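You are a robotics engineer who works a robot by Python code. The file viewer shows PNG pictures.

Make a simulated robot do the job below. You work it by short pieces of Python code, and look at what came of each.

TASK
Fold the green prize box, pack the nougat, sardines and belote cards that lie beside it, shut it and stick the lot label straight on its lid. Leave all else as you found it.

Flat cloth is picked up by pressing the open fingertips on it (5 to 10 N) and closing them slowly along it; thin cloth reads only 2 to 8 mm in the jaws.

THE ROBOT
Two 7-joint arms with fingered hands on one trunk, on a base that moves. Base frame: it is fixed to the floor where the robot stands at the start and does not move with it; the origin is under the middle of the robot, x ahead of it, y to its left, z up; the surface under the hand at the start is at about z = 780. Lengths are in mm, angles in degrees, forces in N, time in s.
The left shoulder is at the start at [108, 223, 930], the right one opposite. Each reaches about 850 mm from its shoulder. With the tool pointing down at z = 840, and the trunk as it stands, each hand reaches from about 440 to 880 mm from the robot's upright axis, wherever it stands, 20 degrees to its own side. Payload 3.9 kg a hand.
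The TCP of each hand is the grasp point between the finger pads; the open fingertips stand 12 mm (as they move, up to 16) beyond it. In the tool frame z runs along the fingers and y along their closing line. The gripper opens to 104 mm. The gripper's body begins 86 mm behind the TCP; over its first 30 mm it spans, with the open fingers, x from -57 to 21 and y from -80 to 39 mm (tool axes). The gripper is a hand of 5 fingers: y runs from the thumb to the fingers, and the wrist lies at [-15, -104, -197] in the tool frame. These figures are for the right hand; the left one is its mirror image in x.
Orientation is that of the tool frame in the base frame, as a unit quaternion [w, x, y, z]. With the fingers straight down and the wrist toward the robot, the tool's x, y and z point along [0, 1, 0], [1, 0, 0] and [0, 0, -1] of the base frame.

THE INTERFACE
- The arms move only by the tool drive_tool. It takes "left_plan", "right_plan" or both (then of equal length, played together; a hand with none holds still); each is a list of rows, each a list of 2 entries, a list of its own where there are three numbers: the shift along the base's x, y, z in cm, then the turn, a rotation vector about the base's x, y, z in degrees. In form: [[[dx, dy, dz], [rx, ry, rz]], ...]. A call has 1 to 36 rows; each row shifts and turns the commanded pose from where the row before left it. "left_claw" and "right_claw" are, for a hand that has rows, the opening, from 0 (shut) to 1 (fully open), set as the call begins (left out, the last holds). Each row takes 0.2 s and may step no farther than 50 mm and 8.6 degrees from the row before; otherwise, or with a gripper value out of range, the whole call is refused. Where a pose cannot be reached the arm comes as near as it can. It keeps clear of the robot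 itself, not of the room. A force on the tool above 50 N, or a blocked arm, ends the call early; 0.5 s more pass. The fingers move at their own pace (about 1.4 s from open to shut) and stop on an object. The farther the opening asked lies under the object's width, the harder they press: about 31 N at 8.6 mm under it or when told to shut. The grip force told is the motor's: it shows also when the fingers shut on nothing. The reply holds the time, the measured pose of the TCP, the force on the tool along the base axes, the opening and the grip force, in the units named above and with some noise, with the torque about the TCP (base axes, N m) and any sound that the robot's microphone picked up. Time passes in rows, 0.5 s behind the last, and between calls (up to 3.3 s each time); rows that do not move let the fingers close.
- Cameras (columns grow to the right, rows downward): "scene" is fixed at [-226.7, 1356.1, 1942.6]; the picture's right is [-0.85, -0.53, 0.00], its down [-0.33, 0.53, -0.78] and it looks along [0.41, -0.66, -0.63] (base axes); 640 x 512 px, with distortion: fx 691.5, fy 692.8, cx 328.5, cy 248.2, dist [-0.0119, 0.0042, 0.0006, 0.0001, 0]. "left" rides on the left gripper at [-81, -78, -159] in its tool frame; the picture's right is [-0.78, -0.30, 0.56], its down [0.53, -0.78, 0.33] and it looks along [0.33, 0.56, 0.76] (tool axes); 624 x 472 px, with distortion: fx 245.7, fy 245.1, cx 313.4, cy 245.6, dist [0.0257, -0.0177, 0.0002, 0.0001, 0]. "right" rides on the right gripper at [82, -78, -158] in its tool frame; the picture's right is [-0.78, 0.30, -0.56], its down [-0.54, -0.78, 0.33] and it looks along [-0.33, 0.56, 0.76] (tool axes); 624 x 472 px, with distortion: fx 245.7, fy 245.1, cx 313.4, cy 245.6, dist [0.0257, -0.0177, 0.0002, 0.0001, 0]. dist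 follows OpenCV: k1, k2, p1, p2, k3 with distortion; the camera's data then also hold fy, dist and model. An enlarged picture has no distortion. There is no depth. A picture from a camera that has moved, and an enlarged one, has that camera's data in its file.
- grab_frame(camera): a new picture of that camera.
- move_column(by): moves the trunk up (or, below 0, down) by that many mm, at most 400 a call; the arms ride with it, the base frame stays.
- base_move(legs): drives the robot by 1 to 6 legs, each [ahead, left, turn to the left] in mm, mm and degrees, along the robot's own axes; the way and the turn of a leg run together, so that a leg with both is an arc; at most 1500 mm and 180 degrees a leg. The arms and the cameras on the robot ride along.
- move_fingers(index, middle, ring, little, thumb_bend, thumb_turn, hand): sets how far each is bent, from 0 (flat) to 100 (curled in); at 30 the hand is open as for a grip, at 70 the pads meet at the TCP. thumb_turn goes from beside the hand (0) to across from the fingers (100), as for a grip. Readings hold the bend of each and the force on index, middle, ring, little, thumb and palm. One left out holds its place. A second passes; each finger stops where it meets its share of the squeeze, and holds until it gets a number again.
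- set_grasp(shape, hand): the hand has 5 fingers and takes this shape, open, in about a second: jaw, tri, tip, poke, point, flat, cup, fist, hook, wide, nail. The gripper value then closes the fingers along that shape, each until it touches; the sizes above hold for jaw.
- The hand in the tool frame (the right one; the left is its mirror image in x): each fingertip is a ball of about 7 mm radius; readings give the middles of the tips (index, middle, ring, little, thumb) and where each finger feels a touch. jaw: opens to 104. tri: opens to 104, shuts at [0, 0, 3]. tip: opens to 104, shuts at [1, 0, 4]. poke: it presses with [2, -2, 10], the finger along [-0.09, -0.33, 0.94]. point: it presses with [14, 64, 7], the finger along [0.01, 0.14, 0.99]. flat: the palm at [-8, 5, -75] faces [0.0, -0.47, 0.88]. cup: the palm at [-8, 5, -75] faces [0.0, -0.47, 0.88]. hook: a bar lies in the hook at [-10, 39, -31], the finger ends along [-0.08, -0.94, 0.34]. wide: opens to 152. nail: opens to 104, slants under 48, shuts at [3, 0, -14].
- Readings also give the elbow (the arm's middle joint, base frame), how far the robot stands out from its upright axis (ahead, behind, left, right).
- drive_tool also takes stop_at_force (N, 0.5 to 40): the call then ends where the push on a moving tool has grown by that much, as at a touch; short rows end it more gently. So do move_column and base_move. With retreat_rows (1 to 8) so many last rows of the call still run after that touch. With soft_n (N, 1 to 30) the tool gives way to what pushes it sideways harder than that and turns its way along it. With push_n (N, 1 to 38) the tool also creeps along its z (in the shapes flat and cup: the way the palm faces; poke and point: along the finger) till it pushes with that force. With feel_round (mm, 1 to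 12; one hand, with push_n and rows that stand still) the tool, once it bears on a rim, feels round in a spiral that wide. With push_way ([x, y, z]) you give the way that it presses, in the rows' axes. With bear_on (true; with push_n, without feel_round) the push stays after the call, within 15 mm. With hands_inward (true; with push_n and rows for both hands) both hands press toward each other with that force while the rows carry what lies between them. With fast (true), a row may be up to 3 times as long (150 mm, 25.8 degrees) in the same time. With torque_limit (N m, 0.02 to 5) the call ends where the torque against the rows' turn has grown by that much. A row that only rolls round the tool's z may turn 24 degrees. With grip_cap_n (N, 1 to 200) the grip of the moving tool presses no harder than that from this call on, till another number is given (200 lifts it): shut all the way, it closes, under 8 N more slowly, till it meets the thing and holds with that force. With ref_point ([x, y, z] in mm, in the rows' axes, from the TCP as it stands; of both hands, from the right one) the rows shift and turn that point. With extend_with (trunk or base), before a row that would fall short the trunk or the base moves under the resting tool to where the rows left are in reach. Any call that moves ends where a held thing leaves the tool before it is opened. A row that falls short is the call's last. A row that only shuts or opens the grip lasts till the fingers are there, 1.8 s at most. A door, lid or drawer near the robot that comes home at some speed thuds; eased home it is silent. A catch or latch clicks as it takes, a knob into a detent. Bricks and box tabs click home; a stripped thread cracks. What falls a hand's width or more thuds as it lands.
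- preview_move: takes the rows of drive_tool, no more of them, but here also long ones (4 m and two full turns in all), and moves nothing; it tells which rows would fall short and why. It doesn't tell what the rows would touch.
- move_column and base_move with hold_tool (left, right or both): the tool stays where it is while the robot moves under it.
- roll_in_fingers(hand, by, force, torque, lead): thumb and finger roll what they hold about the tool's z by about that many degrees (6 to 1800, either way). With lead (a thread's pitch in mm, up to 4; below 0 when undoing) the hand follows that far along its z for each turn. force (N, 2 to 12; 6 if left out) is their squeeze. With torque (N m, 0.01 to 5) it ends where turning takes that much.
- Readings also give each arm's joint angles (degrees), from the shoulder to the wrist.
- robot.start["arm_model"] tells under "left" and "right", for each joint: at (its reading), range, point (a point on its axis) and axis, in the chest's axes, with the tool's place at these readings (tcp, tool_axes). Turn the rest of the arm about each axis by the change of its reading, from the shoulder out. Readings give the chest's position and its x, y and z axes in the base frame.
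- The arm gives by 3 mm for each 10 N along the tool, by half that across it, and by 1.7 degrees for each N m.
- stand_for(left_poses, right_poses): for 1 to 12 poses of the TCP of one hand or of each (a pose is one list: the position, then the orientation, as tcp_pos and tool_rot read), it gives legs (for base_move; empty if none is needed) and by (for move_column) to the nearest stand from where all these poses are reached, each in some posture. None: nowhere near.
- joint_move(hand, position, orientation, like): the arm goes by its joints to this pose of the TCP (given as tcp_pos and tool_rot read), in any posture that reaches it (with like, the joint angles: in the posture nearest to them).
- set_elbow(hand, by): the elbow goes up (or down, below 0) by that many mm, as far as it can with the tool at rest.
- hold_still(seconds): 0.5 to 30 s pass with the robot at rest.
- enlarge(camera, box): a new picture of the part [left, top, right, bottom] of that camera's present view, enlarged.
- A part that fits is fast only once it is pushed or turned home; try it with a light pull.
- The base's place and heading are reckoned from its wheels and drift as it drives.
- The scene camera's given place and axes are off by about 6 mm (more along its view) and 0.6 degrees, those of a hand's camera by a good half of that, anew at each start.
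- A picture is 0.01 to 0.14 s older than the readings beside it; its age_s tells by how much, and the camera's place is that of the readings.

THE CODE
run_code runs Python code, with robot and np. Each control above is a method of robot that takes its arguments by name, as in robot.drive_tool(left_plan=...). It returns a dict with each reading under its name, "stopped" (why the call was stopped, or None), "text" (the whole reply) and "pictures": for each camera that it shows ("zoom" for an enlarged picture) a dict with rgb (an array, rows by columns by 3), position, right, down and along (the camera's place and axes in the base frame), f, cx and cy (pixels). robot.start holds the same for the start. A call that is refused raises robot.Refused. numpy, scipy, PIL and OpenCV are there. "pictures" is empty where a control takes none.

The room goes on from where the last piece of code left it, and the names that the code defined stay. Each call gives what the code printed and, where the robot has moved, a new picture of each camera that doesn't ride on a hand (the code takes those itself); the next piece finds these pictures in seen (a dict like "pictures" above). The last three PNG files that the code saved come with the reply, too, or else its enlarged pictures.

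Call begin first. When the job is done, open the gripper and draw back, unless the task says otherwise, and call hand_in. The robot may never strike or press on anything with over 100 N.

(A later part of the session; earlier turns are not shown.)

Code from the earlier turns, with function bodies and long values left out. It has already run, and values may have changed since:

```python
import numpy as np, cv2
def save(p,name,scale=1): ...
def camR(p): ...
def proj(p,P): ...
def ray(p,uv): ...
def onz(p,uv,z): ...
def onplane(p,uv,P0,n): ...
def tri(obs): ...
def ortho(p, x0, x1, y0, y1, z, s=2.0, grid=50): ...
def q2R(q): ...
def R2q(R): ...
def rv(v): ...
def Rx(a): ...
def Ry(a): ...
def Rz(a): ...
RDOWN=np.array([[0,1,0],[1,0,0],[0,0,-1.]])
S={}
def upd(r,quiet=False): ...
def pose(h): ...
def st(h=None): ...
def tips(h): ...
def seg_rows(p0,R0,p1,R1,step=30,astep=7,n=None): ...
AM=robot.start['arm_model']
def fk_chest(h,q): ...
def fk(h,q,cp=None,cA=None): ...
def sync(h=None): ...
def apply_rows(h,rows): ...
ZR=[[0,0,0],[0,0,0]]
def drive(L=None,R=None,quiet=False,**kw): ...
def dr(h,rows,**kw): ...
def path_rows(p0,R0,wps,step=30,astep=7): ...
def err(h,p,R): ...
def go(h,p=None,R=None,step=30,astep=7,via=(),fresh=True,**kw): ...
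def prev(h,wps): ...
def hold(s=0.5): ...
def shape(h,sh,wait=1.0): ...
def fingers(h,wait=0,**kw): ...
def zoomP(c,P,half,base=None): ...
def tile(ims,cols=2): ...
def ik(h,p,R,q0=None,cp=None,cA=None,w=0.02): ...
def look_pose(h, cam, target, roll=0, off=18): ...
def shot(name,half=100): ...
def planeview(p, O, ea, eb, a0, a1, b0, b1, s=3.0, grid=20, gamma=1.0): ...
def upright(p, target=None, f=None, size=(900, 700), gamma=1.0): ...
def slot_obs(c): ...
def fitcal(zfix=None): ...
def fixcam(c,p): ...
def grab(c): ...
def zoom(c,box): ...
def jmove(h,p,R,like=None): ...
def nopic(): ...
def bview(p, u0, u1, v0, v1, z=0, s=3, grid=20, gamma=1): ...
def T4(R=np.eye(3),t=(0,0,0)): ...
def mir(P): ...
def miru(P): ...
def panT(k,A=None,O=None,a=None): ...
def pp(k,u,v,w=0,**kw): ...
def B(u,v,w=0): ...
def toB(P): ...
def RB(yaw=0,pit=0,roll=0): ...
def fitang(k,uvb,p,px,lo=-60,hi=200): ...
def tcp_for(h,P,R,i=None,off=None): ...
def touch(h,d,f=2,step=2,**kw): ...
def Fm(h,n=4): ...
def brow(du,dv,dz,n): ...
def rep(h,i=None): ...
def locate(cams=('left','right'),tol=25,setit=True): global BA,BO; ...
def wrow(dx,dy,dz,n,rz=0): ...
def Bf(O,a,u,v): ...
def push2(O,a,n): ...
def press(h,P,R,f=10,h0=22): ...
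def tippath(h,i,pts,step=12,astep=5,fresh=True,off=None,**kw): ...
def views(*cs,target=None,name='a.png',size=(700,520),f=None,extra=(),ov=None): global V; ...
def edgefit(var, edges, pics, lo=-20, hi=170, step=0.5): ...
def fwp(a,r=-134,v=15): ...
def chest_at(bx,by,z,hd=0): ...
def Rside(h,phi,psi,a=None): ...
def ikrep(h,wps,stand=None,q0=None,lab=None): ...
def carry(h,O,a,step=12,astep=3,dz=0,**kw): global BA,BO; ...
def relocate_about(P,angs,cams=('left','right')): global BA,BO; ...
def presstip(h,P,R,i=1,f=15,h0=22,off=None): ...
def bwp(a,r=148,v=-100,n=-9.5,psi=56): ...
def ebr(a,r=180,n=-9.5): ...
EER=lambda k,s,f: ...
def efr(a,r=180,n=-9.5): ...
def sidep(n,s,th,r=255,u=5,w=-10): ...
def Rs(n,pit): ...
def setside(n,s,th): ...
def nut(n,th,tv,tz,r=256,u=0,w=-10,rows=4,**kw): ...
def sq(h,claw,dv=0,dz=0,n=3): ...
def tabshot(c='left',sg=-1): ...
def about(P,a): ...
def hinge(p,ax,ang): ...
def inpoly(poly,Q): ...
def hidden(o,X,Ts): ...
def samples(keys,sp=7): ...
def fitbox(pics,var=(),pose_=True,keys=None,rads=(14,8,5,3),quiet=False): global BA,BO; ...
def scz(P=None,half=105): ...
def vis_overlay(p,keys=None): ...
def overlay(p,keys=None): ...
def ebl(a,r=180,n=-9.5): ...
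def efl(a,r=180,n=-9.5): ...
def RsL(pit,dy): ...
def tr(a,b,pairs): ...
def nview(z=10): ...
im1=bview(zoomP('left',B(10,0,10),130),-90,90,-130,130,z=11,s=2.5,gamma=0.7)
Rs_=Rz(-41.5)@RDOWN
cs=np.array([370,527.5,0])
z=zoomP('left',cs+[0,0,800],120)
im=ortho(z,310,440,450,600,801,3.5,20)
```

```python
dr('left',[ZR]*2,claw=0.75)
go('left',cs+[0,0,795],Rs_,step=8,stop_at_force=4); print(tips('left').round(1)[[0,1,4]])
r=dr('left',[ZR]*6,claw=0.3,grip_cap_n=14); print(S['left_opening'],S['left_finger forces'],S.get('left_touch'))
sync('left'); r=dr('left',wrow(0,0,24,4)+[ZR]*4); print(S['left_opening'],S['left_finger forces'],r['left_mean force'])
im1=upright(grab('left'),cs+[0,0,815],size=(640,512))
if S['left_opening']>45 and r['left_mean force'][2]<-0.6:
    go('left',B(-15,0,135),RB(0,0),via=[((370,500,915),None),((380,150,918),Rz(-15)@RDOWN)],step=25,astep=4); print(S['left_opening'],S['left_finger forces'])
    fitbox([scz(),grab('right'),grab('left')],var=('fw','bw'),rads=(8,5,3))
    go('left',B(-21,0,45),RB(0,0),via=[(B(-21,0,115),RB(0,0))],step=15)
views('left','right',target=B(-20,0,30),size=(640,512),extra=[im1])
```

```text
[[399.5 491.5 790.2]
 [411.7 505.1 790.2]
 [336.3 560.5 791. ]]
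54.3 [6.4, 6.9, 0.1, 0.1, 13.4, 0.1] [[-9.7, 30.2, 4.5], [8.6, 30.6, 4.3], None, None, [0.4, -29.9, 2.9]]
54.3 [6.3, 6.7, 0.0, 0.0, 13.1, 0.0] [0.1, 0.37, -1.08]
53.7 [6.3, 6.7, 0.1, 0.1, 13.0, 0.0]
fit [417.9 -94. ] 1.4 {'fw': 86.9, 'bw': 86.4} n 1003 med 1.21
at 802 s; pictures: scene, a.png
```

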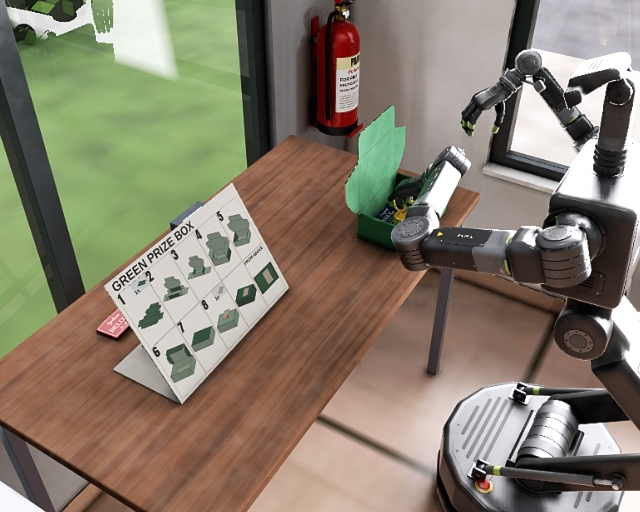

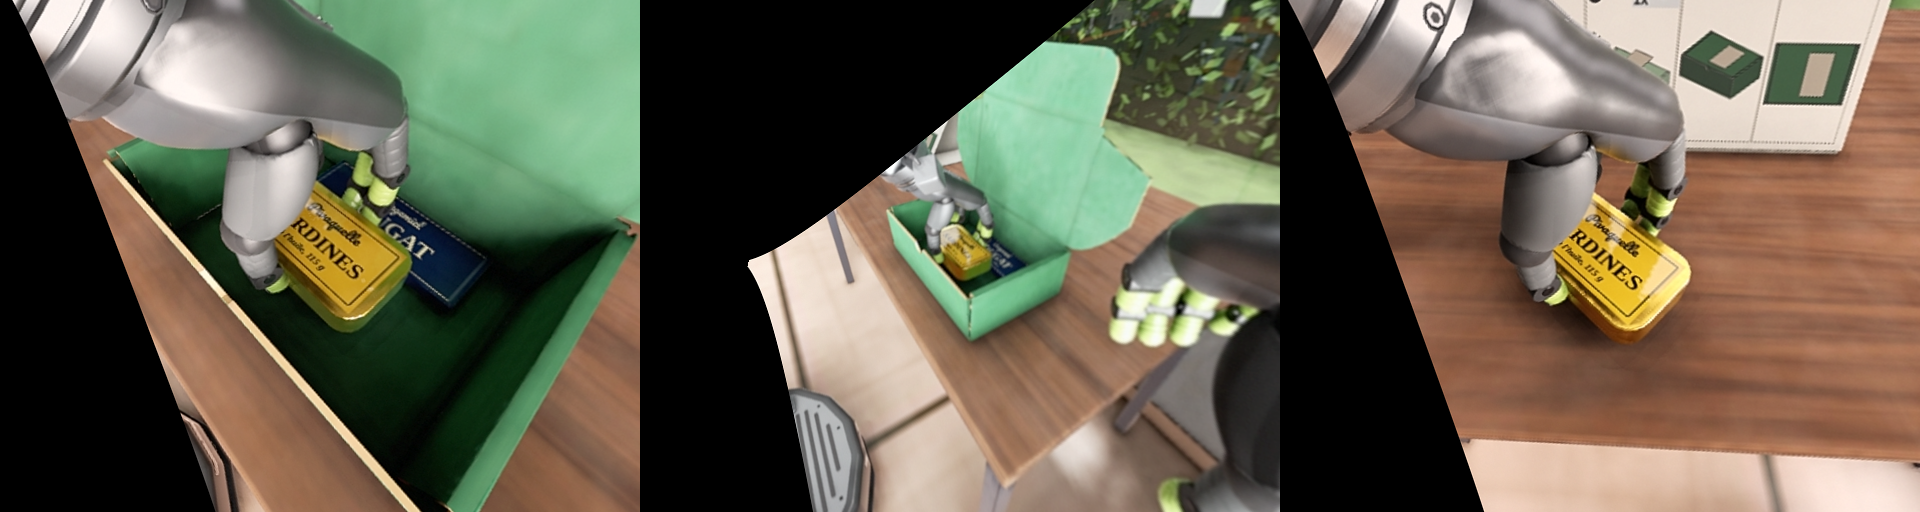

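```python
go('left',B(-24,0,28),RB(0,0),step=8)
touch('left',(0,0,-18),3); print(toB(pose('left')[0]).round(1),S['left_wrist_force'],S['left_finger forces'])
dr('left',[ZR]*4,claw=0.63); print(S['left_opening'],S['left_finger forces']); sync('left'); dr('left',brow(0,0,15,3)+brow(8,0,115,5))
fitbox([scz(),grab('right'),grab('left')],var=('fw','bw'),rads=(8,5,3))
im1=bview(zoomP('left',B(0,0,10),130),-90,90,-130,130,z=21,s=2.5,gamma=0.7)
go('left',(350,250,1000),Rz(-10)@RDOWN); dr('left',[ZR],grip_cap_n=200)
zc=zoom('scene',[70,270,200,410]); zc2=zoom('scene',[80,160,320,420])
save(tile([im1,zc,zc2],3),'a.png')
```

```text
STOPPED: stopped in row 9 (left hand): the force on the tool changed by as much as was asked; the commanded pose now lies on the row's line, as far along as the tool got
[-25.   -0.8  16.3] [0.0, -0.7, -1.4] [6.2, 7.9, 0.1, 0.0, 13.6, 0.1]
65.2 [0.0, 4.5, 0.0, 0.1, 1.8, 0.0]
fit [422.1 -93.1] 1.3 {'fw': 86.6, 'bw': 86.6} n 1115 med 1.32
at 812 s; pictures: scene, a.png
```

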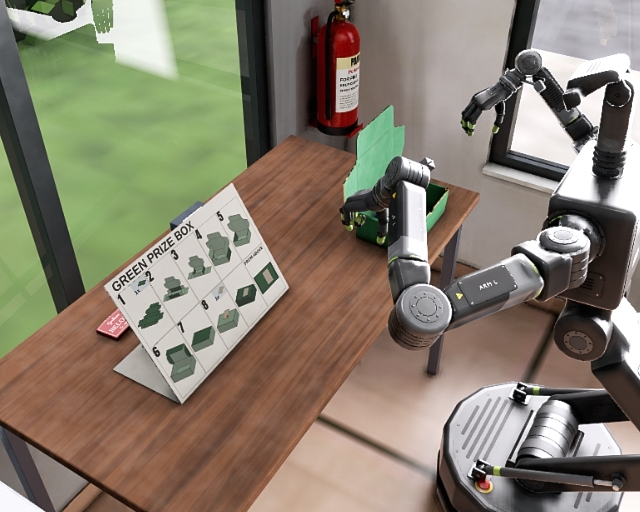

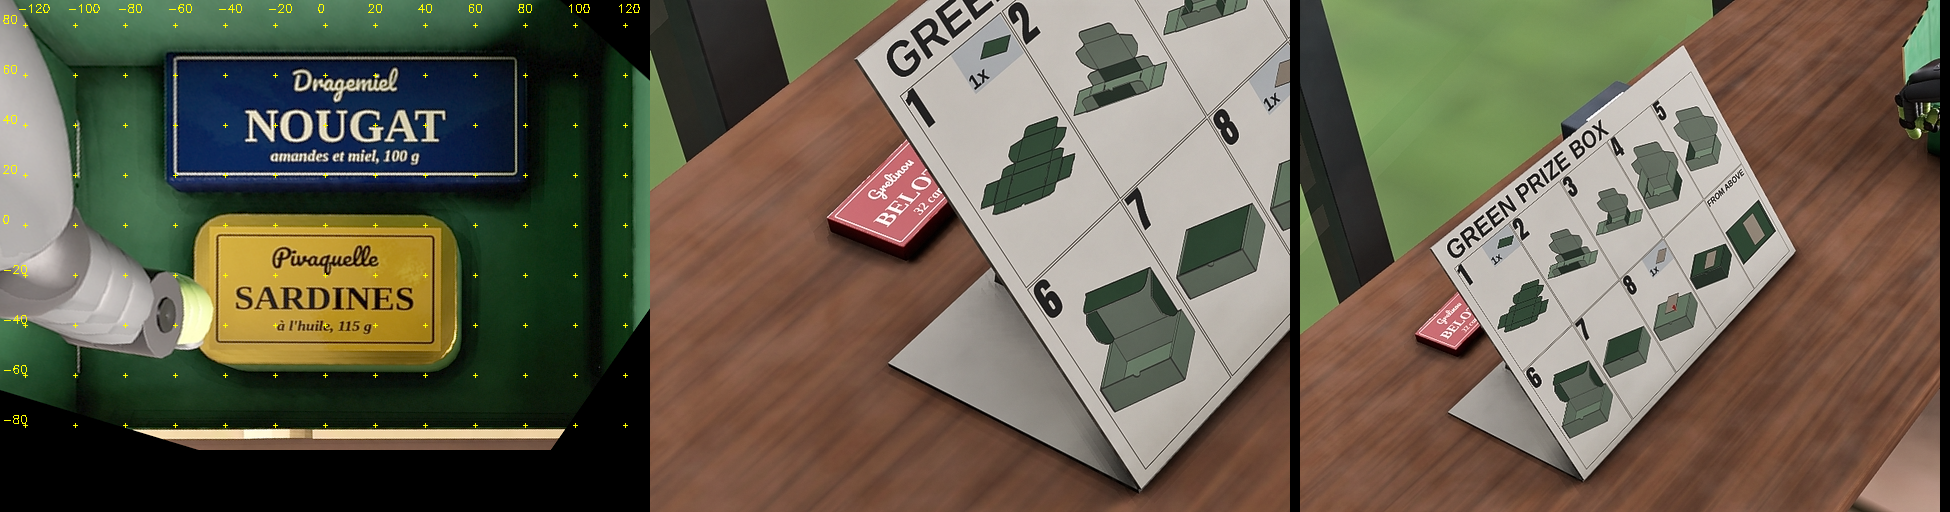

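```python
go('right',(260,-330,1000),Rz(30)@Ry(-10)@RDOWN)
go('left',(330,330,1020),Rz(0)@Ry(-10)@RDOWN)
r=upd(robot.base_move(legs=[[0,560,0]])); sync(); print(S['robot x, y, heading'])
b=grab('left'); L1=b; save(tile([upright(b,size=(900,700)),ortho(b,200,1200,500,1600,780,0.7,100)]),'a.png'); st()
```

```text
[-109.3, 570.0, 0.2]
left p [330.0, 889.4, 1019.7] F [-0.8, 0.1, -0.3] T [0.01, 0.02, 0.01] ff [0.0, 0.0, 0.0, 0.1, 0.0, 0.0] bend [45.0, 44.0, 95.0, 96.0, 44.0, 99.0] j [85, 81, -56, 130, 69, -77, 49] elb [2, 1118, 1094]
right p [260.4, 231.3, 1000.0] F [0.2, 0.5, -0.3] T [0.03, -0.01, 0.02] ff [0.1, 0.1, 0.0, 0.0, 0.1, 0.0] bend [44.0, 44.0, 44.0, 44.0, 45.0, 99.0] j [19, 56, 31, 130, 85, -98, 1] elb [-10, 74, 929]
at 819 s; pictures: scene, a.png
```

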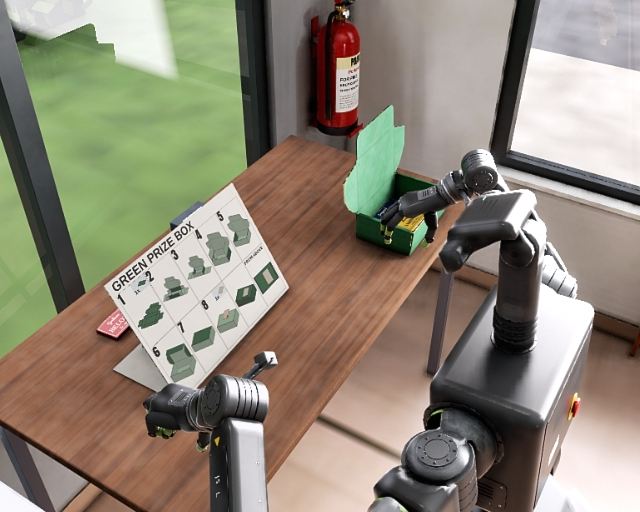

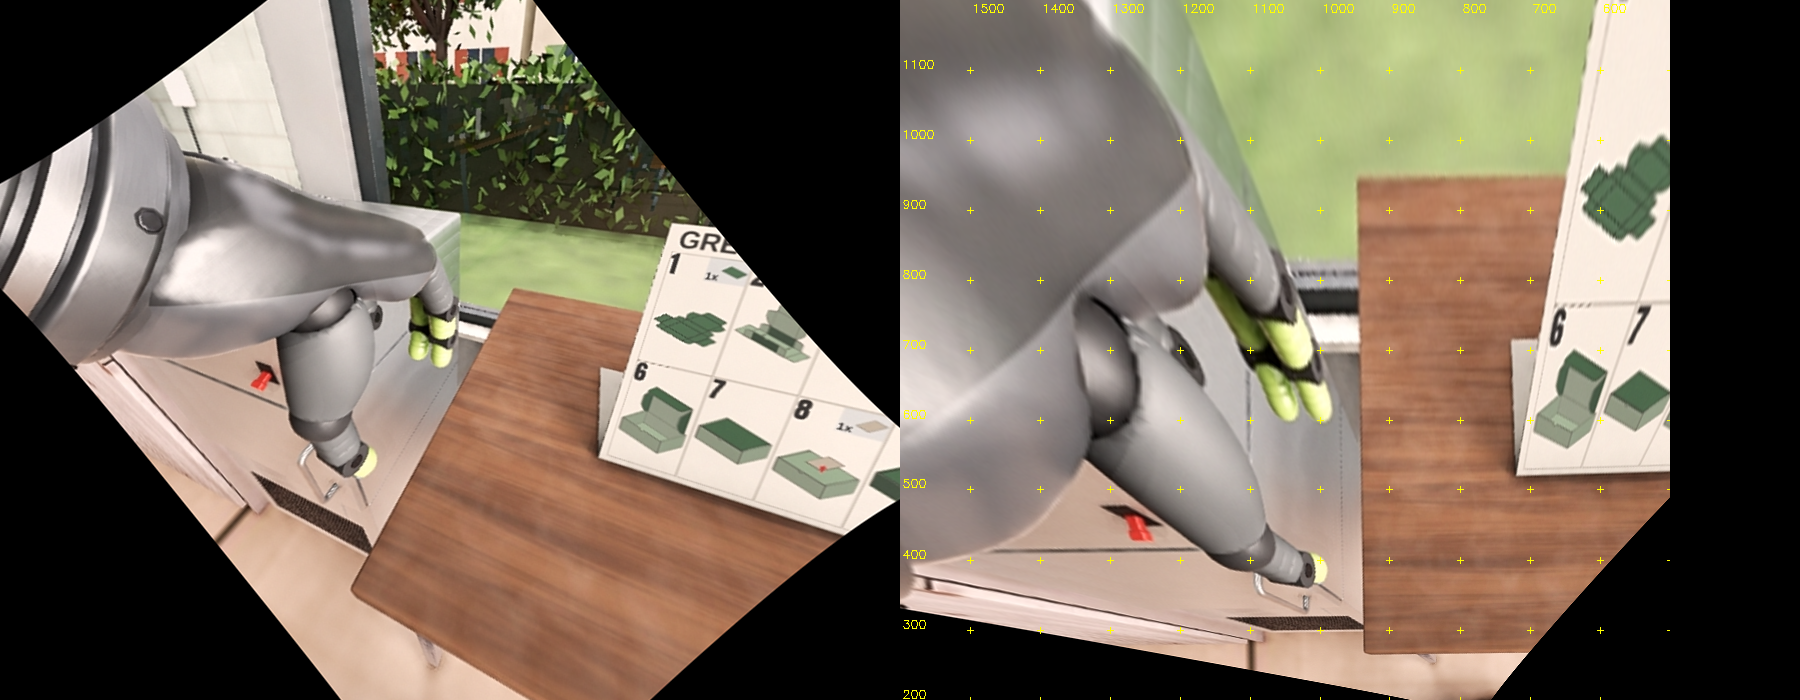

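```python
go('left',(280,880,1080),Rz(55)@Ry(-15)@RDOWN); L2=grab('left'); st('left')
go('left',(200,850,1150),Rz(35)@Ry(-15)@RDOWN); L3=grab('left'); st('left')
U2=upright(L2,size=(950,750),f=300); U3=upright(L3,size=(950,750),f=300)
save(tile([U2,U3]),'a.png')
```

```text
err left (array([ 2.1,  1.9, -1.5]), array([-0. , -0.2,  0. ]))
left p [282.1, 881.9, 1078.5] F [0.1, -0.4, -0.8] T [-0.01, -0.03, -0.02] ff [0.1, 0.1, 0.1, 0.0, 0.1, 0.0] bend [45.0, 44.0, 95.0, 96.0, 44.0, 99.0] j [146, 53, -113, 133, 79, -115, 119] elb [74, 1049, 1254]
left p [198.9, 849.2, 1149.1] F [0.3, -0.3, 0.9] T [0.02, -0.02, 0.02] ff [0.0, 0.0, 0.1, 0.0, 0.0, 0.0] bend [45.0, 44.0, 95.0, 96.0, 44.0, 99.0] j [164, 59, -101, 140, 98, -113, 102] elb [7, 1066, 1270]
at 823 s; pictures: scene, a.png
```

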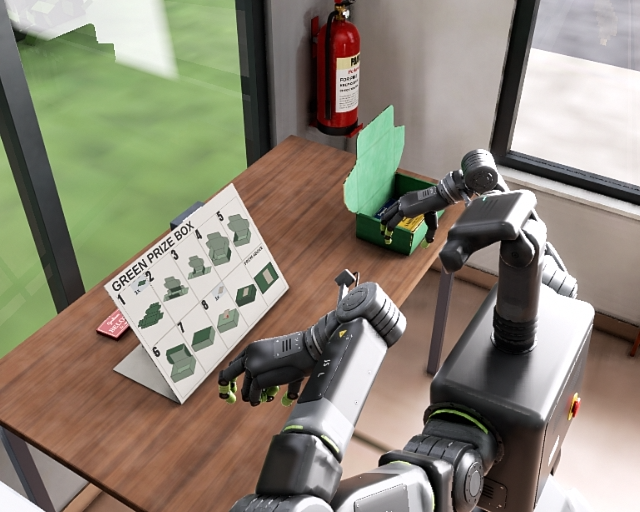

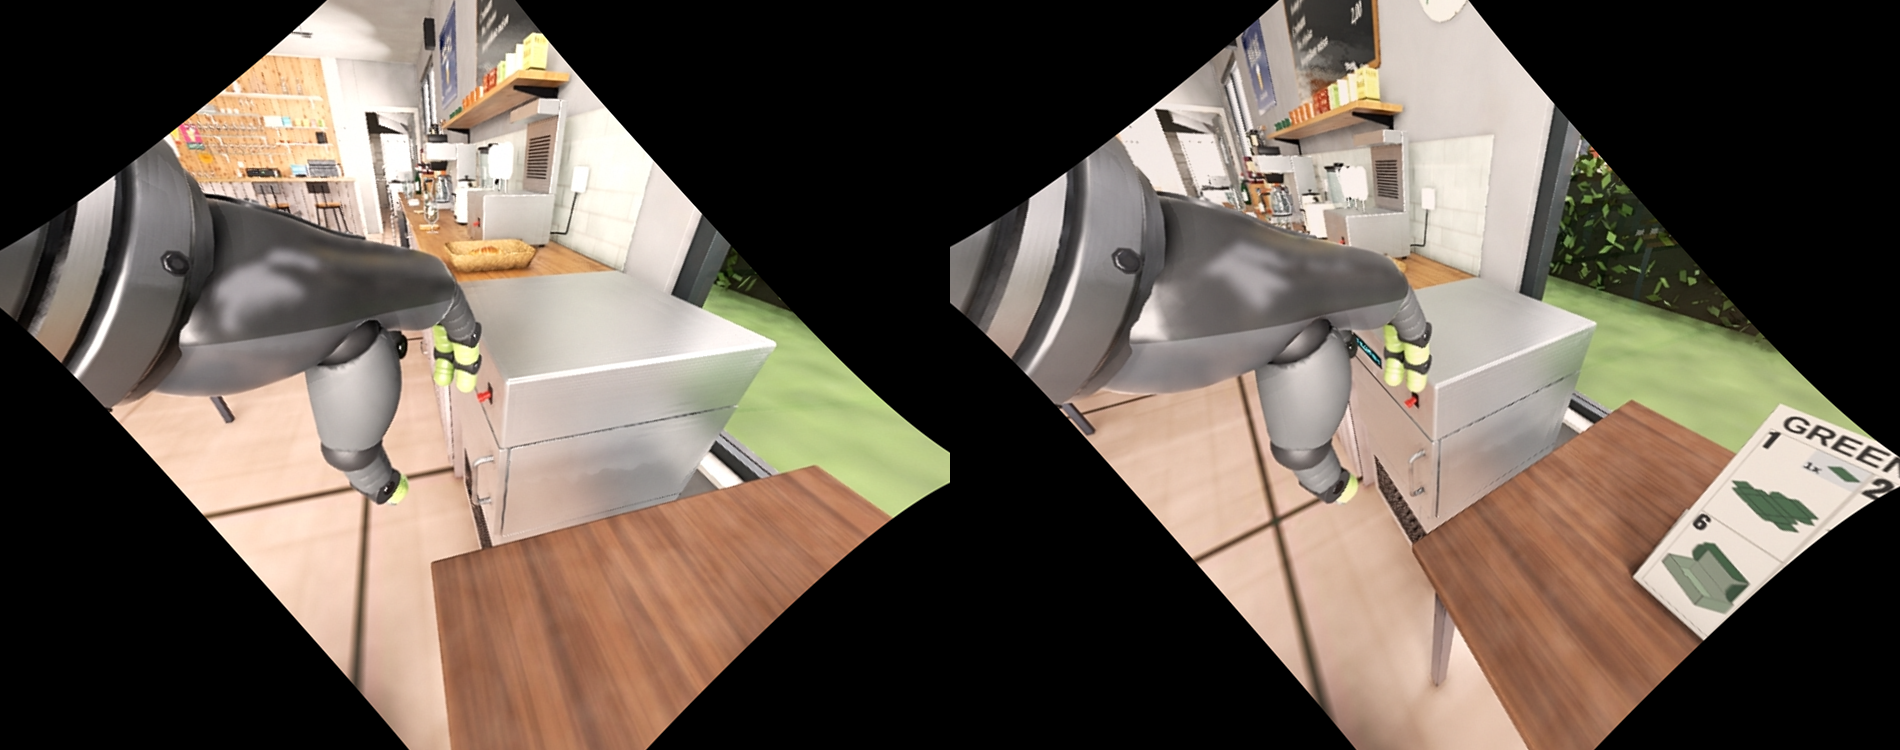

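```python
_=tr(U2,U3,[((508,381),(1436-950,385)),((776,344),(1596-950,322)),((432,563),(1413-950,545)),((814,465),(1631-950,400))])
print('leg foot',onz(U3,(1439-950,686),0).round(), 'floor corner', onz(U3,(1420-950,540),0).round())
psn=grab('scene')
print('board TL',tri([(U3,(1779-950,405)),(psn,(104,286))]),'board BL',onz(U3,(1633-950,577),782).round())
print('base plate corner',onz(psn,(113,369),781).round())
for px in [(827,220),(908,253)]:
    print('cards',onz(zc,(px[0]-650,px[1]),794).round())
print(onz(zc,(908-650,140),794).round())
```

```text
[ 412.  1091.6  942.2] 0.9
[1005.6 1135.3  909.8] 0.8
[266.6 937.6 772.6] 0.2
[995.3 963.4 740.4] 0.1
leg foot [301. 877.   0.] floor corner [ 478. 1274.    0.]
board TL (array([ 675.13451007,  724.23232669, 1037.77548173]), [1.0828755077797467, 1.0828755077799328]) board BL [515. 720. 782.]
base plate corner [712. 730. 781.]
cards [822. 673. 794.]
cards [757. 666. 794.]
[832. 592. 794.]
at 823 s; pictures: none, as the robot has not moved
```

```python
go('left',(330,880,1050),Rz(-10)@Ry(-15)@RDOWN)
r=upd(robot.move_column(by=-130)); sync(); print(S['chest position']); st()
go('left',(540,880,1000),Rz(-50)@Ry(-10)@RDOWN); st('left')
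go('right',(330,420,1080),Rz(75)@Ry(-30)@RDOWN); st('right')
R4=grab('right'); L4=grab('left')
U4=upright(R4,(600,1000,850),size=(950,750),f=480); U5=upright(L4,(740,650,820),size=(950,750),f=420)
save(tile([U4,U5]),'a.png')
```

```text
[-45.4, 573.2, 958.1]
left p [331.4, 879.5, 920.9] F [-0.6, 0.8, 0.4] T [-0.01, -0.01, -0.01] ff [0.1, 0.0, 0.1, 0.1, 0.1, 0.0] bend [45.0, 44.0, 95.0, 96.0, 44.0, 99.0] j [89, 93, -35, 137, 86, -71, 39] elb [-5, 1125, 964]
right p [259.0, 233.9, 873.1] F [-0.1, 0.7, -0.4] T [0.01, 0.01, 0.01] ff [0.0, 0.1, 0.0, 0.0, 0.0, 0.0] bend [44.0, 44.0, 44.0, 44.0, 45.0, 99.0] j [18, 61, 51, 137, 98, -98, 6] elb [2, 56, 798]
  err left (array([-1.9,  3.5, -0.1]), array([ 0.2, -0. ,  0.3]))
left p [538.1, 883.5, 999.9] F [-0.1, 0.3, 0.1] T [-0.06, -0.04, 0.0] ff [0.0, 0.0, 0.0, 0.1, 0.1, 0.0] bend [45.0, 44.0, 95.0, 96.0, 44.0, 99.0] j [112, 44, -44, 63, 93, -94, -28] elb [233, 1014, 976]
right p [330.1, 420.1, 1082.5] F [0.2, 0.2, -0.3] T [0.01, 0.01, 0.01] ff [0.1, 0.1, 0.0, 0.1, 0.1, 0.0] bend [44.0, 44.0, 44.0, 44.0, 45.0, 99.0] j [-7, 116, 59, 106, 163, -55, -40] elb [72, 65, 1087]
at 833 s; pictures: scene, a.png
```

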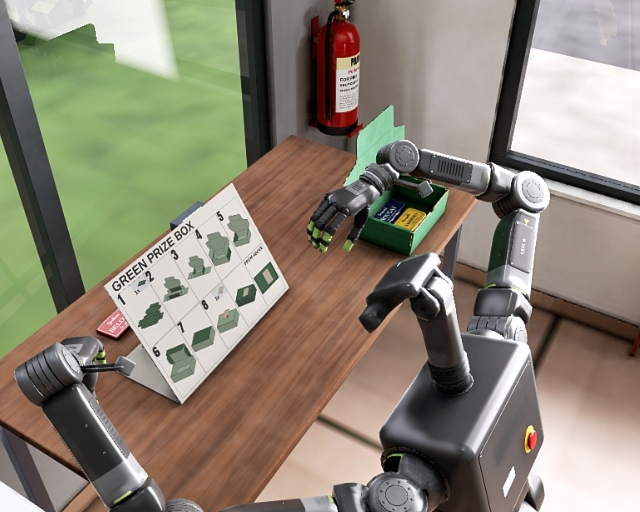

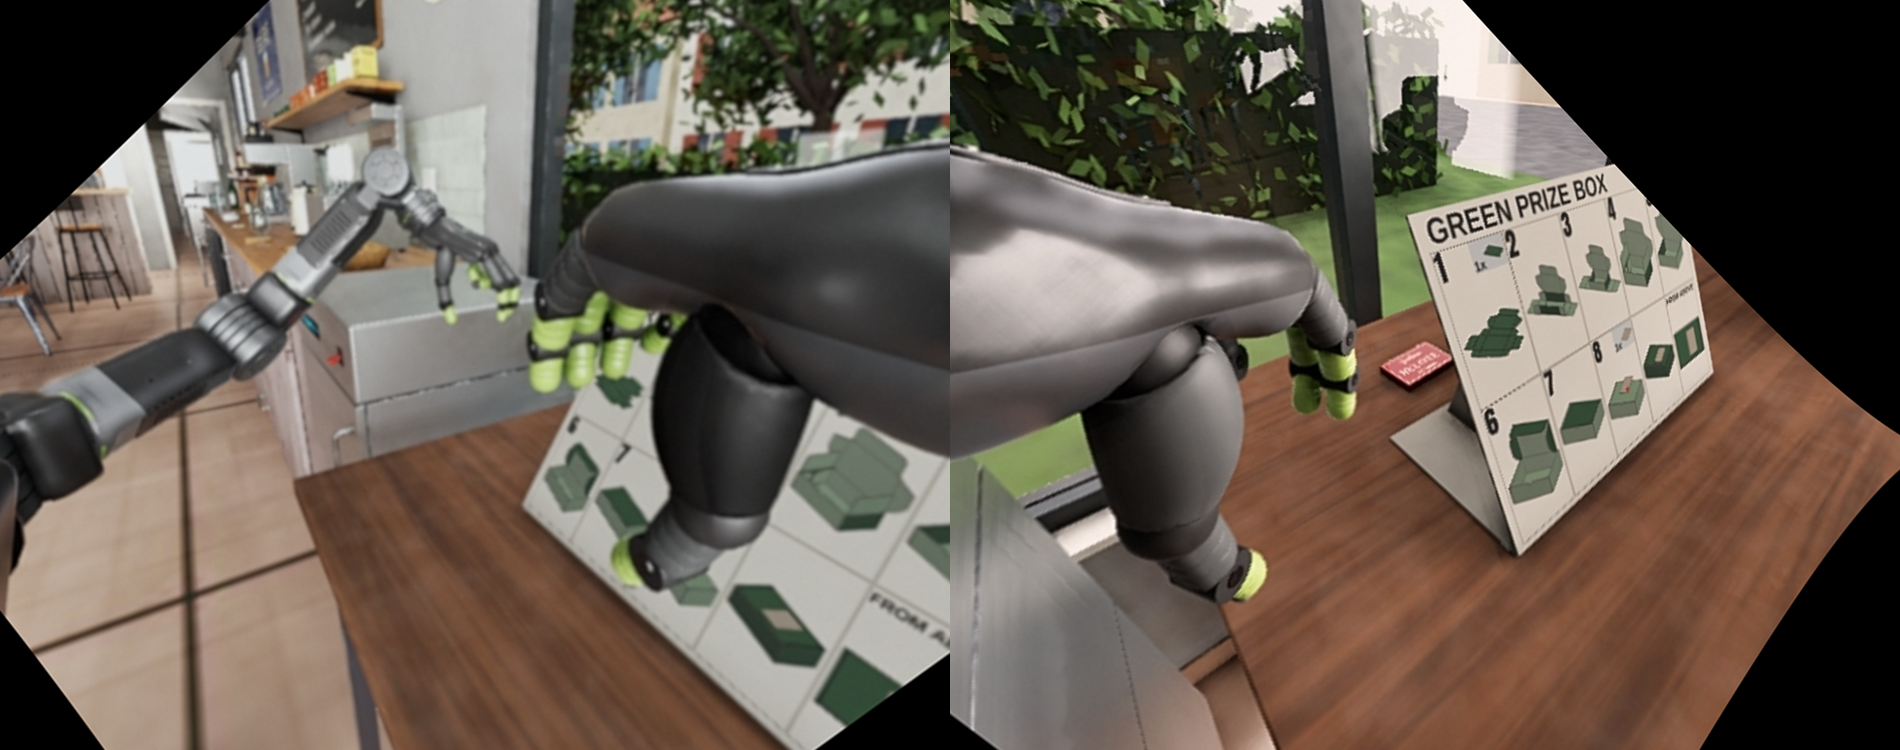

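```python
print('appliance',tri([(U2,(508,381)),(U3,(1436-950,385)),(U4,(350,327))]))
print('board TL',tri([(U5,(1408-950,215)),(U3,(1779-950,405))]),'BL',onz(U5,(1519-950,555),782).round(),'plate',onz(U5,(1391-950,440),782).round(),'strut foot',onz(U5,(1450-950,408),782).round())
C1=zoomP('left',(795,625,790),52,L4); C2=zoomP('scene',(795,645,790),53,psn)
save(tile([C1,C2,ortho(C1,720,880,540,720,794,3,20)],3),'a.png')
```

```text
appliance (array([ 408.93638808, 1087.5128298 ,  945.43943413]), [1.4512467678755845, 1.3116646929911864, 1.7636324860432437])
board TL (array([ 663.68586387,  724.94980864, 1044.45053552]), [2.1825458294402607, 2.182545829440376]) BL [518. 718. 782.] plate [706. 727. 782.] strut foot [705. 637. 782.]
at 833 s; pictures: a.png
```

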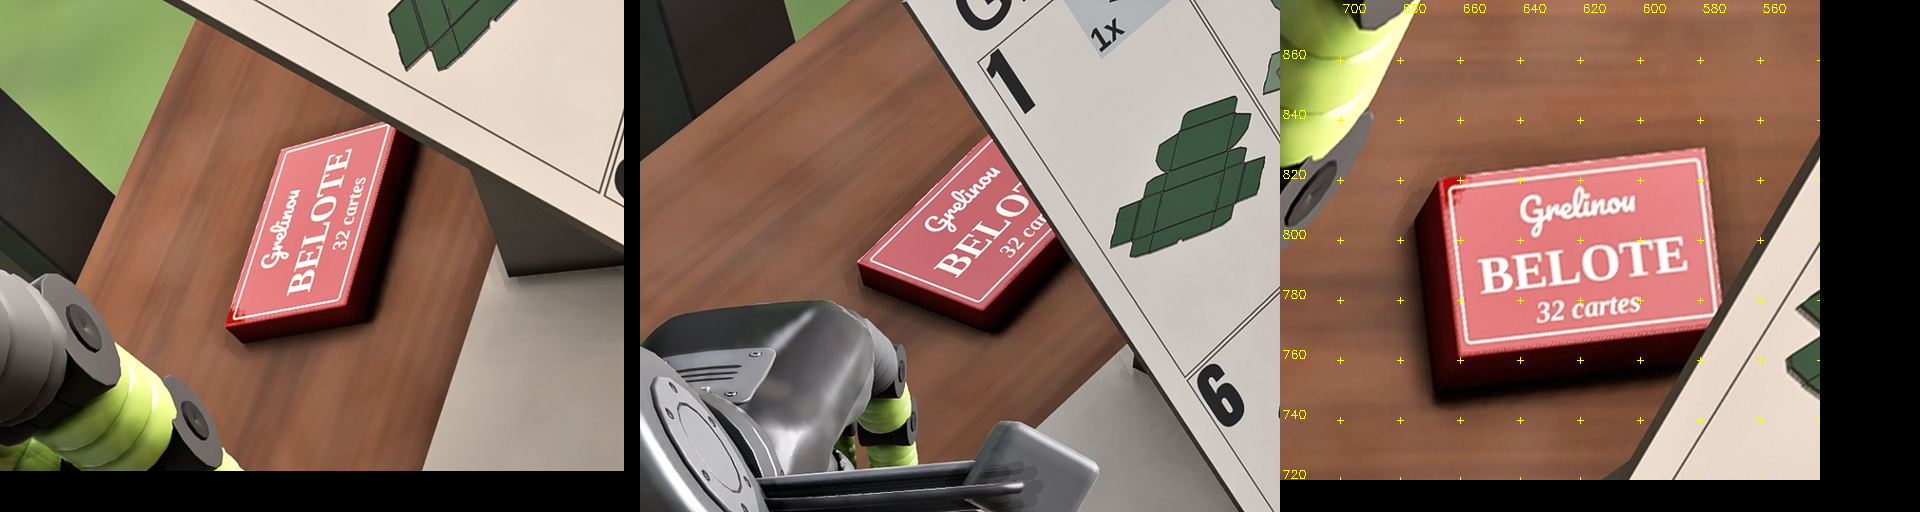

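```python
src = r'''
def d_rect(P,O,a,b):
    d=P-O; s=np.clip(d@a/(a@a),0,1); t=np.clip(d@b/(b@b),0,1); return np.linalg.norm(d-np.outer(s,a)-np.outer(t,b),axis=1)
def d_box(P,lo,hi): return np.linalg.norm(np.maximum(np.maximum(np.array(lo)-P,P-np.array(hi)),0),axis=1)
OBST={'board':lambda P:d_rect(P,np.array([518,722,782.]),np.array([10,-420,0.]),np.array([152,3,262.]))-4,
      'strut':lambda P:d_box(P,(600,385,780),(712,640,960)),
      'table':lambda P:d_box(P,(272,-356,700),(965,942,782)),
      'appl':lambda P:d_box(P,(405,1085,0),(1050,1700,947)),
      'disp':lambda P:d_box(P,(790,200,780),(905,322,865))}
def spheres(h,q,cp=None,cA=None):
    p,R,pts=fk(h,q,cp,cA); m=-1 if h=='left' else 1
    T=lambda x,y,z: p+R@np.array([m*x,y,z])
    out=[('cam',T(82,-78,-158),26),('cam',T(50,-76,-156),16),('flange',T(-15,-66,-143),44),('wrist',pts[5],56),('elbow',pts[3],64),
         ('palm',T(5,0,-90),22),('palm',T(-38,0,-90),22),('palm',T(5,25,-78),17),('palm',T(-40,20,-80),17),('palm',T(-15,-35,-112),32)]
    for t in np.linspace(.15,.85,6): out.append(('fore',pts[3]+(pts[5]-pts[3])*t,46))
    for t in np.linspace(.3,.8,4): out.append(('upper',pts[1]+(pts[3]-pts[1])*t,55))
    return out
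def clear(h,q=None,cp=None,cA=None,n=3):
    sp=spheres(h,S[h+'_joint angles'] if q is None else q,cp,cA); P=np.array([s[1] for s in sp]); r=np.array([s[2] for s in sp]); res=[]
    for k,f in OBST.items():
        d=f(P)-r; i=d.argmin(); res.append((int(d[i]),k,sp[i][0]))
    return sorted(res)[:n]
def ikclear(h,wps,stand=None,q0=None):
    cp,cA=(None,None) if stand is None else chest_at(*stand)
    q=np.array(S[h+'_joint angles'] if q0 is None else q0,float)
    for k,(p,R) in enumerate(wps):
        q,e1,e2=ik(h,np.asarray(p,float),R,q,cp,cA); pts=fk(h,q,cp,cA)[2]
        print(' ',k,q.round().astype(int).tolist(),'err',round(e1),round(e2),'elb',pts[3].round().astype(int).tolist(),clear(h,q,cp,cA))
'''
open('/workdir/h17.py','w').write(src); exec(src)
OFK=np.array([10.5,44,4.3])
def Rk(yaw,pit=-22): return Rz(yaw)@Ry(pit)@RDOWN
for stand in [(30,600,950),(50,560,950)]:
    print(stand)
    pts=[((760,790,860),Rk(-55)),((800,690,830),Rk(-72)),((802,562,822),Rk(-80)),((802,562,788),Rk(-80)),((800,660,788),Rk(-72)),((790,770,788),Rk(-55))]
    ikclear('left',[(np.array(P)-R@OFK,R) for P,R in pts]+[((780,825,793),Rz(0)@RDOWN),((780,825,793),Rz(-20)@RDOWN)],stand)
```

```text
(30, 600, 950)
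  0 [88, 41, -39, 72, 96, -69, -36] err 0 0 elb [375, 1029, 860] [(0, 'appl', 'elbow'), (49, 'table', 'upper'), (118, 'board', 'palm')]
  1 [99, 19, -41, 36, 99, -78, -63] err 0 0 elb [444, 915, 893] [(46, 'table', 'elbow'), (82, 'board', 'cam'), (91, 'strut', 'palm')]
  2 [108, -2, -43, 7, 100, -76, -78] err 3 1 elb [459, 797, 945] [(10, 'board', 'fore'), (34, 'strut', 'palm'), (86, 'table', 'palm')]
  3 [105, -2, -43, 7, 100, -75, -80] err 3 1 elb [459, 797, 928] [(13, 'board', 'fore'), (34, 'strut', 'palm'), (52, 'table', 'palm')]
  4 [106, 5, -41, 4, 100, -81, -81] err 9 4 elb [460, 840, 935] [(51, 'table', 'palm'), (77, 'strut', 'palm'), (78, 'board', 'fore')]
  5 [106, 15, -39, 4, 97, -83, -76] err 29 13 elb [452, 893, 936] [(49, 'table', 'palm'), (59, 'appl', 'wrist'), (148, 'board', 'elbow')]
  6 [116, 4, -64, 4, 65, -75, -1] err 32 14 elb [457, 826, 981] [(62, 'board', 'fore'), (67, 'table', 'palm'), (96, 'strut', 'cam')]
  7 [115, 7, -55, 4, 71, -75, -27] err 27 12 elb [457, 847, 979] [(68, 'table', 'palm'), (80, 'board', 'cam'), (120, 'strut', 'cam')]
(50, 560, 950)
  0 [86, 47, -37, 75, 99, -71, -39] err 0 0 elb [373, 1013, 859] [(15, 'appl', 'elbow'), (40, 'table', 'elbow'), (118, 'board', 'palm')]
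  1 [95, 26, -40, 45, 101, -80, -61] err 0 0 elb [447, 913, 878] [(32, 'table', 'elbow'), (82, 'board', 'cam'), (91, 'strut', 'palm')]
  2 [100, 9, -43, 31, 100, -78, -67] err 0 0 elb [475, 823, 899] [(27, 'board', 'fore'), (39, 'strut', 'palm'), (52, 'table', 'elbow')]
  3 [97, 9, -43, 31, 100, -77, -70] err 0 0 elb [473, 823, 881] [(28, 'board', 'fore'), (35, 'table', 'elbow'), (39, 'strut', 'palm')]
  4 [90, 24, -41, 48, 100, -75, -61] err 0 0 elb [445, 903, 852] [(6, 'table', 'elbow'), (67, 'strut', 'palm'), (68, 'board', 'cam')]
  5 [81, 40, -37, 68, 96, -66, -46] err 0 0 elb [385, 986, 828] [(0, 'table', 'elbow'), (37, 'appl', 'elbow'), (108, 'board', 'cam')]
  6 [92, 34, -46, 73, 48, -83, 25] err 0 0 elb [423, 953, 865] [(20, 'table', 'elbow'), (46, 'board', 'cam'), (68, 'appl', 'elbow')]
  7 [92, 34, -43, 68, 60, -79, 0] err 0 0 elb [422, 955, 866] [(21, 'table', 'elbow'), (43, 'board', 'cam'), (66, 'appl', 'elbow')]
at 833 s; pictures: none, as the robot has not moved
```

```python
src = r'''
def swivel_opts(h,p,R,cp,cA):
    m=AM[h]; pt=np.array(m['point']); l1=np.linalg.norm(pt[3]-pt[1]); l2=np.linalg.norm(pt[5]-pt[3])
    sh=cp+cA@pt[1]; wt=np.array(m['tool_axes'])@(pt[5]-np.array(m['tcp'])); w=p+R@wt
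    d=np.linalg.norm(w-sh)
    if d>l1+l2-12: return None,sh,w
    e=(w-sh)/d; a=(l1*l1-l2*l2+d*d)/(2*d); r=np.sqrt(l1*l1-a*a); up=np.array([0,0,1.]); up-=e*(up@e); up/=np.linalg.norm(up); side=np.cross(up,e)*(1 if h=='left' else -1)
    return {s:sh+a*e+r*(np.cos(np.radians(s))*side+np.sin(np.radians(s))*up) for s in (-30,0,30,60)},sh,w
def clear_geo(h,p,R,sh,el,w):
    m=-1 if h=='left' else 1; T=lambda x,y,z: p+R@np.array([m*x,y,z])
    sp=[('cam',T(82,-78,-158),26),('wrist',w,56),('elbow',el,64)]+[('fore',el+(w-el)*t,46) for t in np.linspace(.15,.85,6)]+[('upper',sh+(el-sh)*t,55) for t in (.4,.7)]
    P=np.array([s[1] for s in sp]); r=np.array([s[2] for s in sp]); res=[]
    for k,f in OBST.items():
        d=f(P)-r; i=d.argmin(); res.append((int(d[i]),k,sp[i][0]))
    return min(res)
'''
open('/workdir/h18.py','w').write(src); exec(src)
out=[]
for hd in (0,-20,-35,-50):
 for bx,by in [(20,660),(0,720),(40,620),(-20,780)]:
  for tz in (950,1020,1090):
   for y0 in (-70,-82):
    cp,cA=chest_at(bx,by,tz,hd)
    pts=[((802,562,788),Rk(y0)),((800,660,788),Rk(y0+8)),((790,760,788),Rk(-52))]
    wps=[(np.array(P)-R@OFK,R) for P,R in pts]+[((780,815,793),Rz(-15)@RDOWN)]
    for s in (0,30,60):
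        cl=[]
        for p,R in wps:
            o,sh,w=swivel_opts('left',np.array(p,float),R,cp,cA)
            cl.append((-99,'reach','') if o is None else clear_geo('left',np.array(p,float),R,sh,o[s],w))
        out.append((min(cl)[0],hd,bx,by,tz,y0,s,cl))
out.sort(key=lambda x:-x[0])
for o in out[:14]: print(o)
```

```text
(36, -20, 20, 660, 950, -82, 60, [(41, 'board', 'fore'), (74, 'board', 'cam'), (81, 'table', 'wrist'), (36, 'board', 'cam')])
(36, -20, 0, 720, 950, -82, 60, [(45, 'board', 'fore'), (74, 'board', 'cam'), (81, 'table', 'wrist'), (36, 'board', 'cam')])
(36, -20, 40, 620, 950, -82, 60, [(38, 'board', 'fore'), (74, 'board', 'cam'), (81, 'table', 'wrist'), (36, 'board', 'cam')])
(36, -20, 40, 620, 1020, -82, 30, [(47, 'board', 'fore'), (74, 'board', 'cam'), (55, 'appl', 'elbow'), (36, 'board', 'cam')])
(36, -35, 20, 660, 950, -82, 60, [(40, 'board', 'fore'), (74, 'board', 'cam'), (81, 'table', 'wrist'), (36, 'board', 'cam')])
(36, -35, 20, 660, 1020, -82, 30, [(55, 'strut', 'cam'), (74, 'board', 'cam'), (57, 'appl', 'elbow'), (36, 'board', 'cam')])
(36, -35, 20, 660, 1020, -82, 60, [(36, 'board', 'fore'), (74, 'board', 'cam'), (81, 'table', 'wrist'), (36, 'board', 'cam')])
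(36, -35, 20, 660, 1090, -82, 30, [(38, 'board', 'fore'), (74, 'board', 'cam'), (69, 'appl', 'fore'), (36, 'board', 'cam')])
(36, -35, 0, 720, 950, -82, 60, [(47, 'board', 'fore'), (74, 'board', 'cam'), (81, 'table', 'wrist'), (36, 'board', 'cam')])
(36, -35, 0, 720, 1020, -82, 30, [(55, 'strut', 'cam'), (67, 'appl', 'elbow'), (44, 'appl', 'fore'), (36, 'board', 'cam')])
(36, -35, 0, 720, 1020, -82, 60, [(41, 'board', 'fore'), (74, 'board', 'cam'), (81, 'table', 'wrist'), (36, 'board', 'cam')])
(36, -35, 40, 620, 950, -82, 30, [(55, 'strut', 'cam'), (74, 'board', 'cam'), (47, 'appl', 'elbow'), (36, 'board', 'cam')])
(36, -35, 40, 620, 1020, -82, 30, [(55, 'strut', 'cam'), (74, 'board', 'cam'), (66, 'appl', 'elbow'), (36, 'board', 'cam')])
(36, -35, 40, 620, 1090, -82, 30, [(43, 'board', 'fore'), (74, 'board', 'cam'), (77, 'appl', 'fore'), (36, 'board', 'cam')])
at 833 s; pictures: none, as the robot has not moved
```

```python
go('left',(260,1000,1020),Rz(-10)@RDOWN,via=[((400,930,1030),Rz(-30)@RDOWN)]); 
go('right',(280,230,960),Rz(20)@Ry(-10)@RDOWN); st()
r=upd(robot.move_column(by=60)); sync(); print(S['chest position'])
x,y,hd=S['robot x, y, heading']
r=upd(robot.base_move(legs=[[0,0,-35-hd]])); sync(); print(S['robot x, y, heading']); st()
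x,y,hd=S['robot x, y, heading']; d=Rz(-hd)@np.array([28-x,640-y,0])
print(d, clear('left'),clear('right'), pose('left')[0]+[28-x,640-y,0])
nopic()
```

```text
err left (array([-2.2, -4. ,  0.4]), array([-0.1, -0.2, -0.3]))
left p [257.7, 995.6, 1020.6] F [0.8, 0.8, 0.0] T [0.02, 0.01, 0.04] ff [0.0, 0.0, 0.0, 0.0, 0.1, 0.0] bend [45.0, 44.0, 95.0, 96.0, 44.0, 99.0] j [116, 87, -37, 110, 103, -110, 17] elb [16, 1120, 963]
right p [280.0, 229.1, 958.4] F [-0.3, -0.2, -0.1] T [-0.01, 0.0, 0.01] ff [0.0, 0.0, 0.0, 0.0, 0.1, 0.0] bend [44.0, 44.0, 44.0, 44.0, 45.0, 99.0] j [20, 82, 52, 129, 102, -91, 20] elb [6, 24, 917]
[-78.8, 573.4, 1029.2]
[-109.9, 573.5, -35.3]
left p [436.8, 706.0, 1079.9] F [1.0, -0.1, 0.0] T [-0.01, 0.0, -0.01] ff [0.0, 0.1, 0.0, 0.0, 0.0, 0.1] bend [45.0, 44.0, 95.0, 96.0, 44.0, 99.0] j [84, 81, -13, 109, 96, -111, 17] elb [314, 946, 1025]
right p [9.2, 68.4, 1017.6] F [-0.3, 0.0, -0.3] T [0.0, -0.02, 0.0] ff [0.0, 0.0, 0.0, 0.0, 0.1, 0.0] bend [44.0, 44.0, 44.0, 44.0, 45.0, 99.0] j [29, 80, 31, 127, 96, -89, 19] elb [-346, 68, 984]
[ 74.11784165 133.95971614   0.        ] [(120, 'appl', 'elbow'), (176, 'table', 'elbow'), (204, 'board', 'palm')] [(389, 'table', 'palm'), (621, 'board', 'palm'), (657, 'strut', 'palm')] [ 574.7  772.5 1079.9]
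at 843 s; pictures: scene, n.png
```

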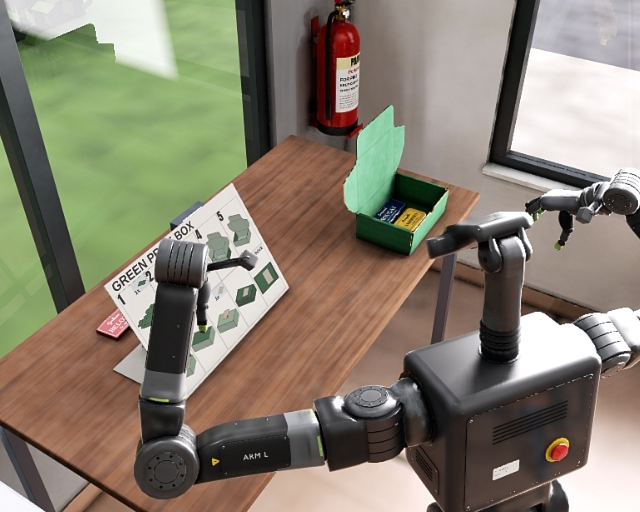

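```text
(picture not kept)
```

```python
go('left',(405,735,1060),Rz(-50)@Ry(-15)@RDOWN); r=upd(robot.set_elbow(hand='left',by=50)); sync(); st('left')
r=upd(robot.base_move(legs=[[float(d[0]),float(d[1]),0]],stop_at_force=8)); sync(); print(S['robot x, y, heading'],S['chest position']); st('left'); print(clear('left'),clear('right'))
shape('left','flat',0.5); fingers('left',index=42,middle=42,ring=42,little=40,wait=0.5); print(S['left_fingertips']); OFK=np.array(S['left_fingertips'][1])
pts=[((740,800,930),Rk(-60)),((790,720,850),Rk(-72)),((802,560,825),Rk(-82)),((802,560,788),Rk(-82))]
wps=[(np.array(P)-R@OFK,R) for P,R in pts]; ikclear('left',wps); print(prev('left',wps)); nopic()
```

```text
left p [405.1, 735.5, 1059.5] F [1.0, -0.6, 0.3] T [0.0, -0.02, 0.02] ff [0.0, 0.0, 0.0, 0.1, 0.0, 0.0] bend [45.0, 44.0, 95.0, 96.0, 44.0, 99.0] j [80, 126, -37, 120, 128, -61, -8] elb [101, 1031, 1105]
[32.1, 640.2, -35.2] [52.5, 621.7, 1029.1]
left p [543.1, 801.1, 1061.3] F [-0.2, 0.2, 0.0] T [-0.02, 0.0, -0.05] ff [0.0, 0.0, 0.0, 0.0, 0.0, 0.0] bend [45.0, 44.0, 95.0, 96.0, 44.0, 99.0] j [80, 126, -37, 120, 128, -61, -8] elb [239, 1096, 1104]
[(156, 'board', 'palm'), (166, 'appl', 'elbow'), (214, 'table', 'upper')] [(324, 'table', 'palm'), (490, 'board', 'palm'), (511, 'strut', 'palm')]
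[[-5.8, 43.2, 3.7], [10.7, 50.2, 5.9], [27.8, 44.3, -1.1], [47.3, 45.7, -13.7], [-42.5, 55.9, -46.8]]
  0 [81, 105, -69, 90, 141, -49, -57] err 0 0 elb [344, 1081, 1052] [(57, 'appl', 'elbow'), (103, 'board', 'palm'), (186, 'strut', 'palm')]
  1 [78, 84, -71, 70, 144, -54, -72] err 0 0 elb [438, 1019, 1007] [(25, 'appl', 'elbow'), (110, 'board', 'cam'), (113, 'table', 'palm')]
  2 [85, 62, -74, 58, 137, -55, -71] err 0 0 elb [507, 916, 976] [(40, 'board', 'cam'), (40, 'strut', 'palm'), (88, 'table', 'palm')]
  3 [80, 60, -73, 56, 139, -54, -76] err 0 0 elb [506, 910, 961] [(40, 'strut', 'palm'), (51, 'table', 'palm'), (59, 'board', 'cam')]
every row is in reach
left fingertips at the last pose, as now bent (base frame): [[784.0, 565.0, 786.0], [802.0, 560.0, 786.0], [818.0, 570.0, 790.0], [836.0, 576.0, 803.0], [748.0, 567.0, 838.0]]
at 852 s; pictures: scene, n.png
```

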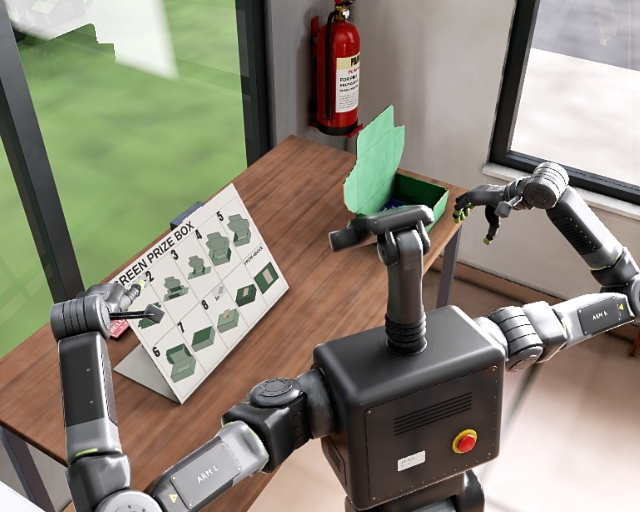

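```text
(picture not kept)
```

```python
def tipclear(h):
    P=tips(h); return sorted((int(f(P).min()-8),k) for k,f in OBST.items() if k!='table')[0]
def stepto(h,P,R,off,**kw):
    tippath(h,1,[(np.array(P,float),R)],step=kw.pop('step',20),off=off,**kw); print(np.round(tips(h)[1]),'elb',np.round(S[h+'_elbow']),clear(h),tipclear(h))
stepto('left',(630,840,1040),Rk(-52),OFK)
stepto('left',(735,815,960),Rk(-58),OFK)
if S['left_elbow'][2]<1085: upd(robot.set_elbow(hand='left',by=1100-S['left_elbow'][2])); print(S['left_elbow'],clear('left'))
stepto('left',(785,740,875),Rk(-68),OFK)
b=grab('left'); C3=zoomP('left',(797,624,790),60,b)
save(tile([upright(b,(790,640,800),size=(700,540)),ortho(C3,720,900,540,720,792,3,20)]),'a.png')
```

```text
[ 625.  845. 1037.] elb [ 237. 1105. 1052.] [(122, 'appl', 'fore'), (165, 'board', 'palm'), (200, 'table', 'upper')] (108, 'board')
[734. 820. 959.] elb [ 335. 1086. 1038.] [(49, 'appl', 'elbow'), (110, 'board', 'palm'), (189, 'table', 'upper')] (67, 'board')
[330.0, 1077.4, 1100.8] [(108, 'appl', 'fore'), (110, 'board', 'palm'), (207, 'strut', 'palm')]
[783. 746. 875.] elb [ 420. 1037. 1024.] [(23, 'appl', 'elbow'), (110, 'board', 'palm'), (134, 'strut', 'palm')] (87, 'strut')
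at 860 s; pictures: scene, a.png
```

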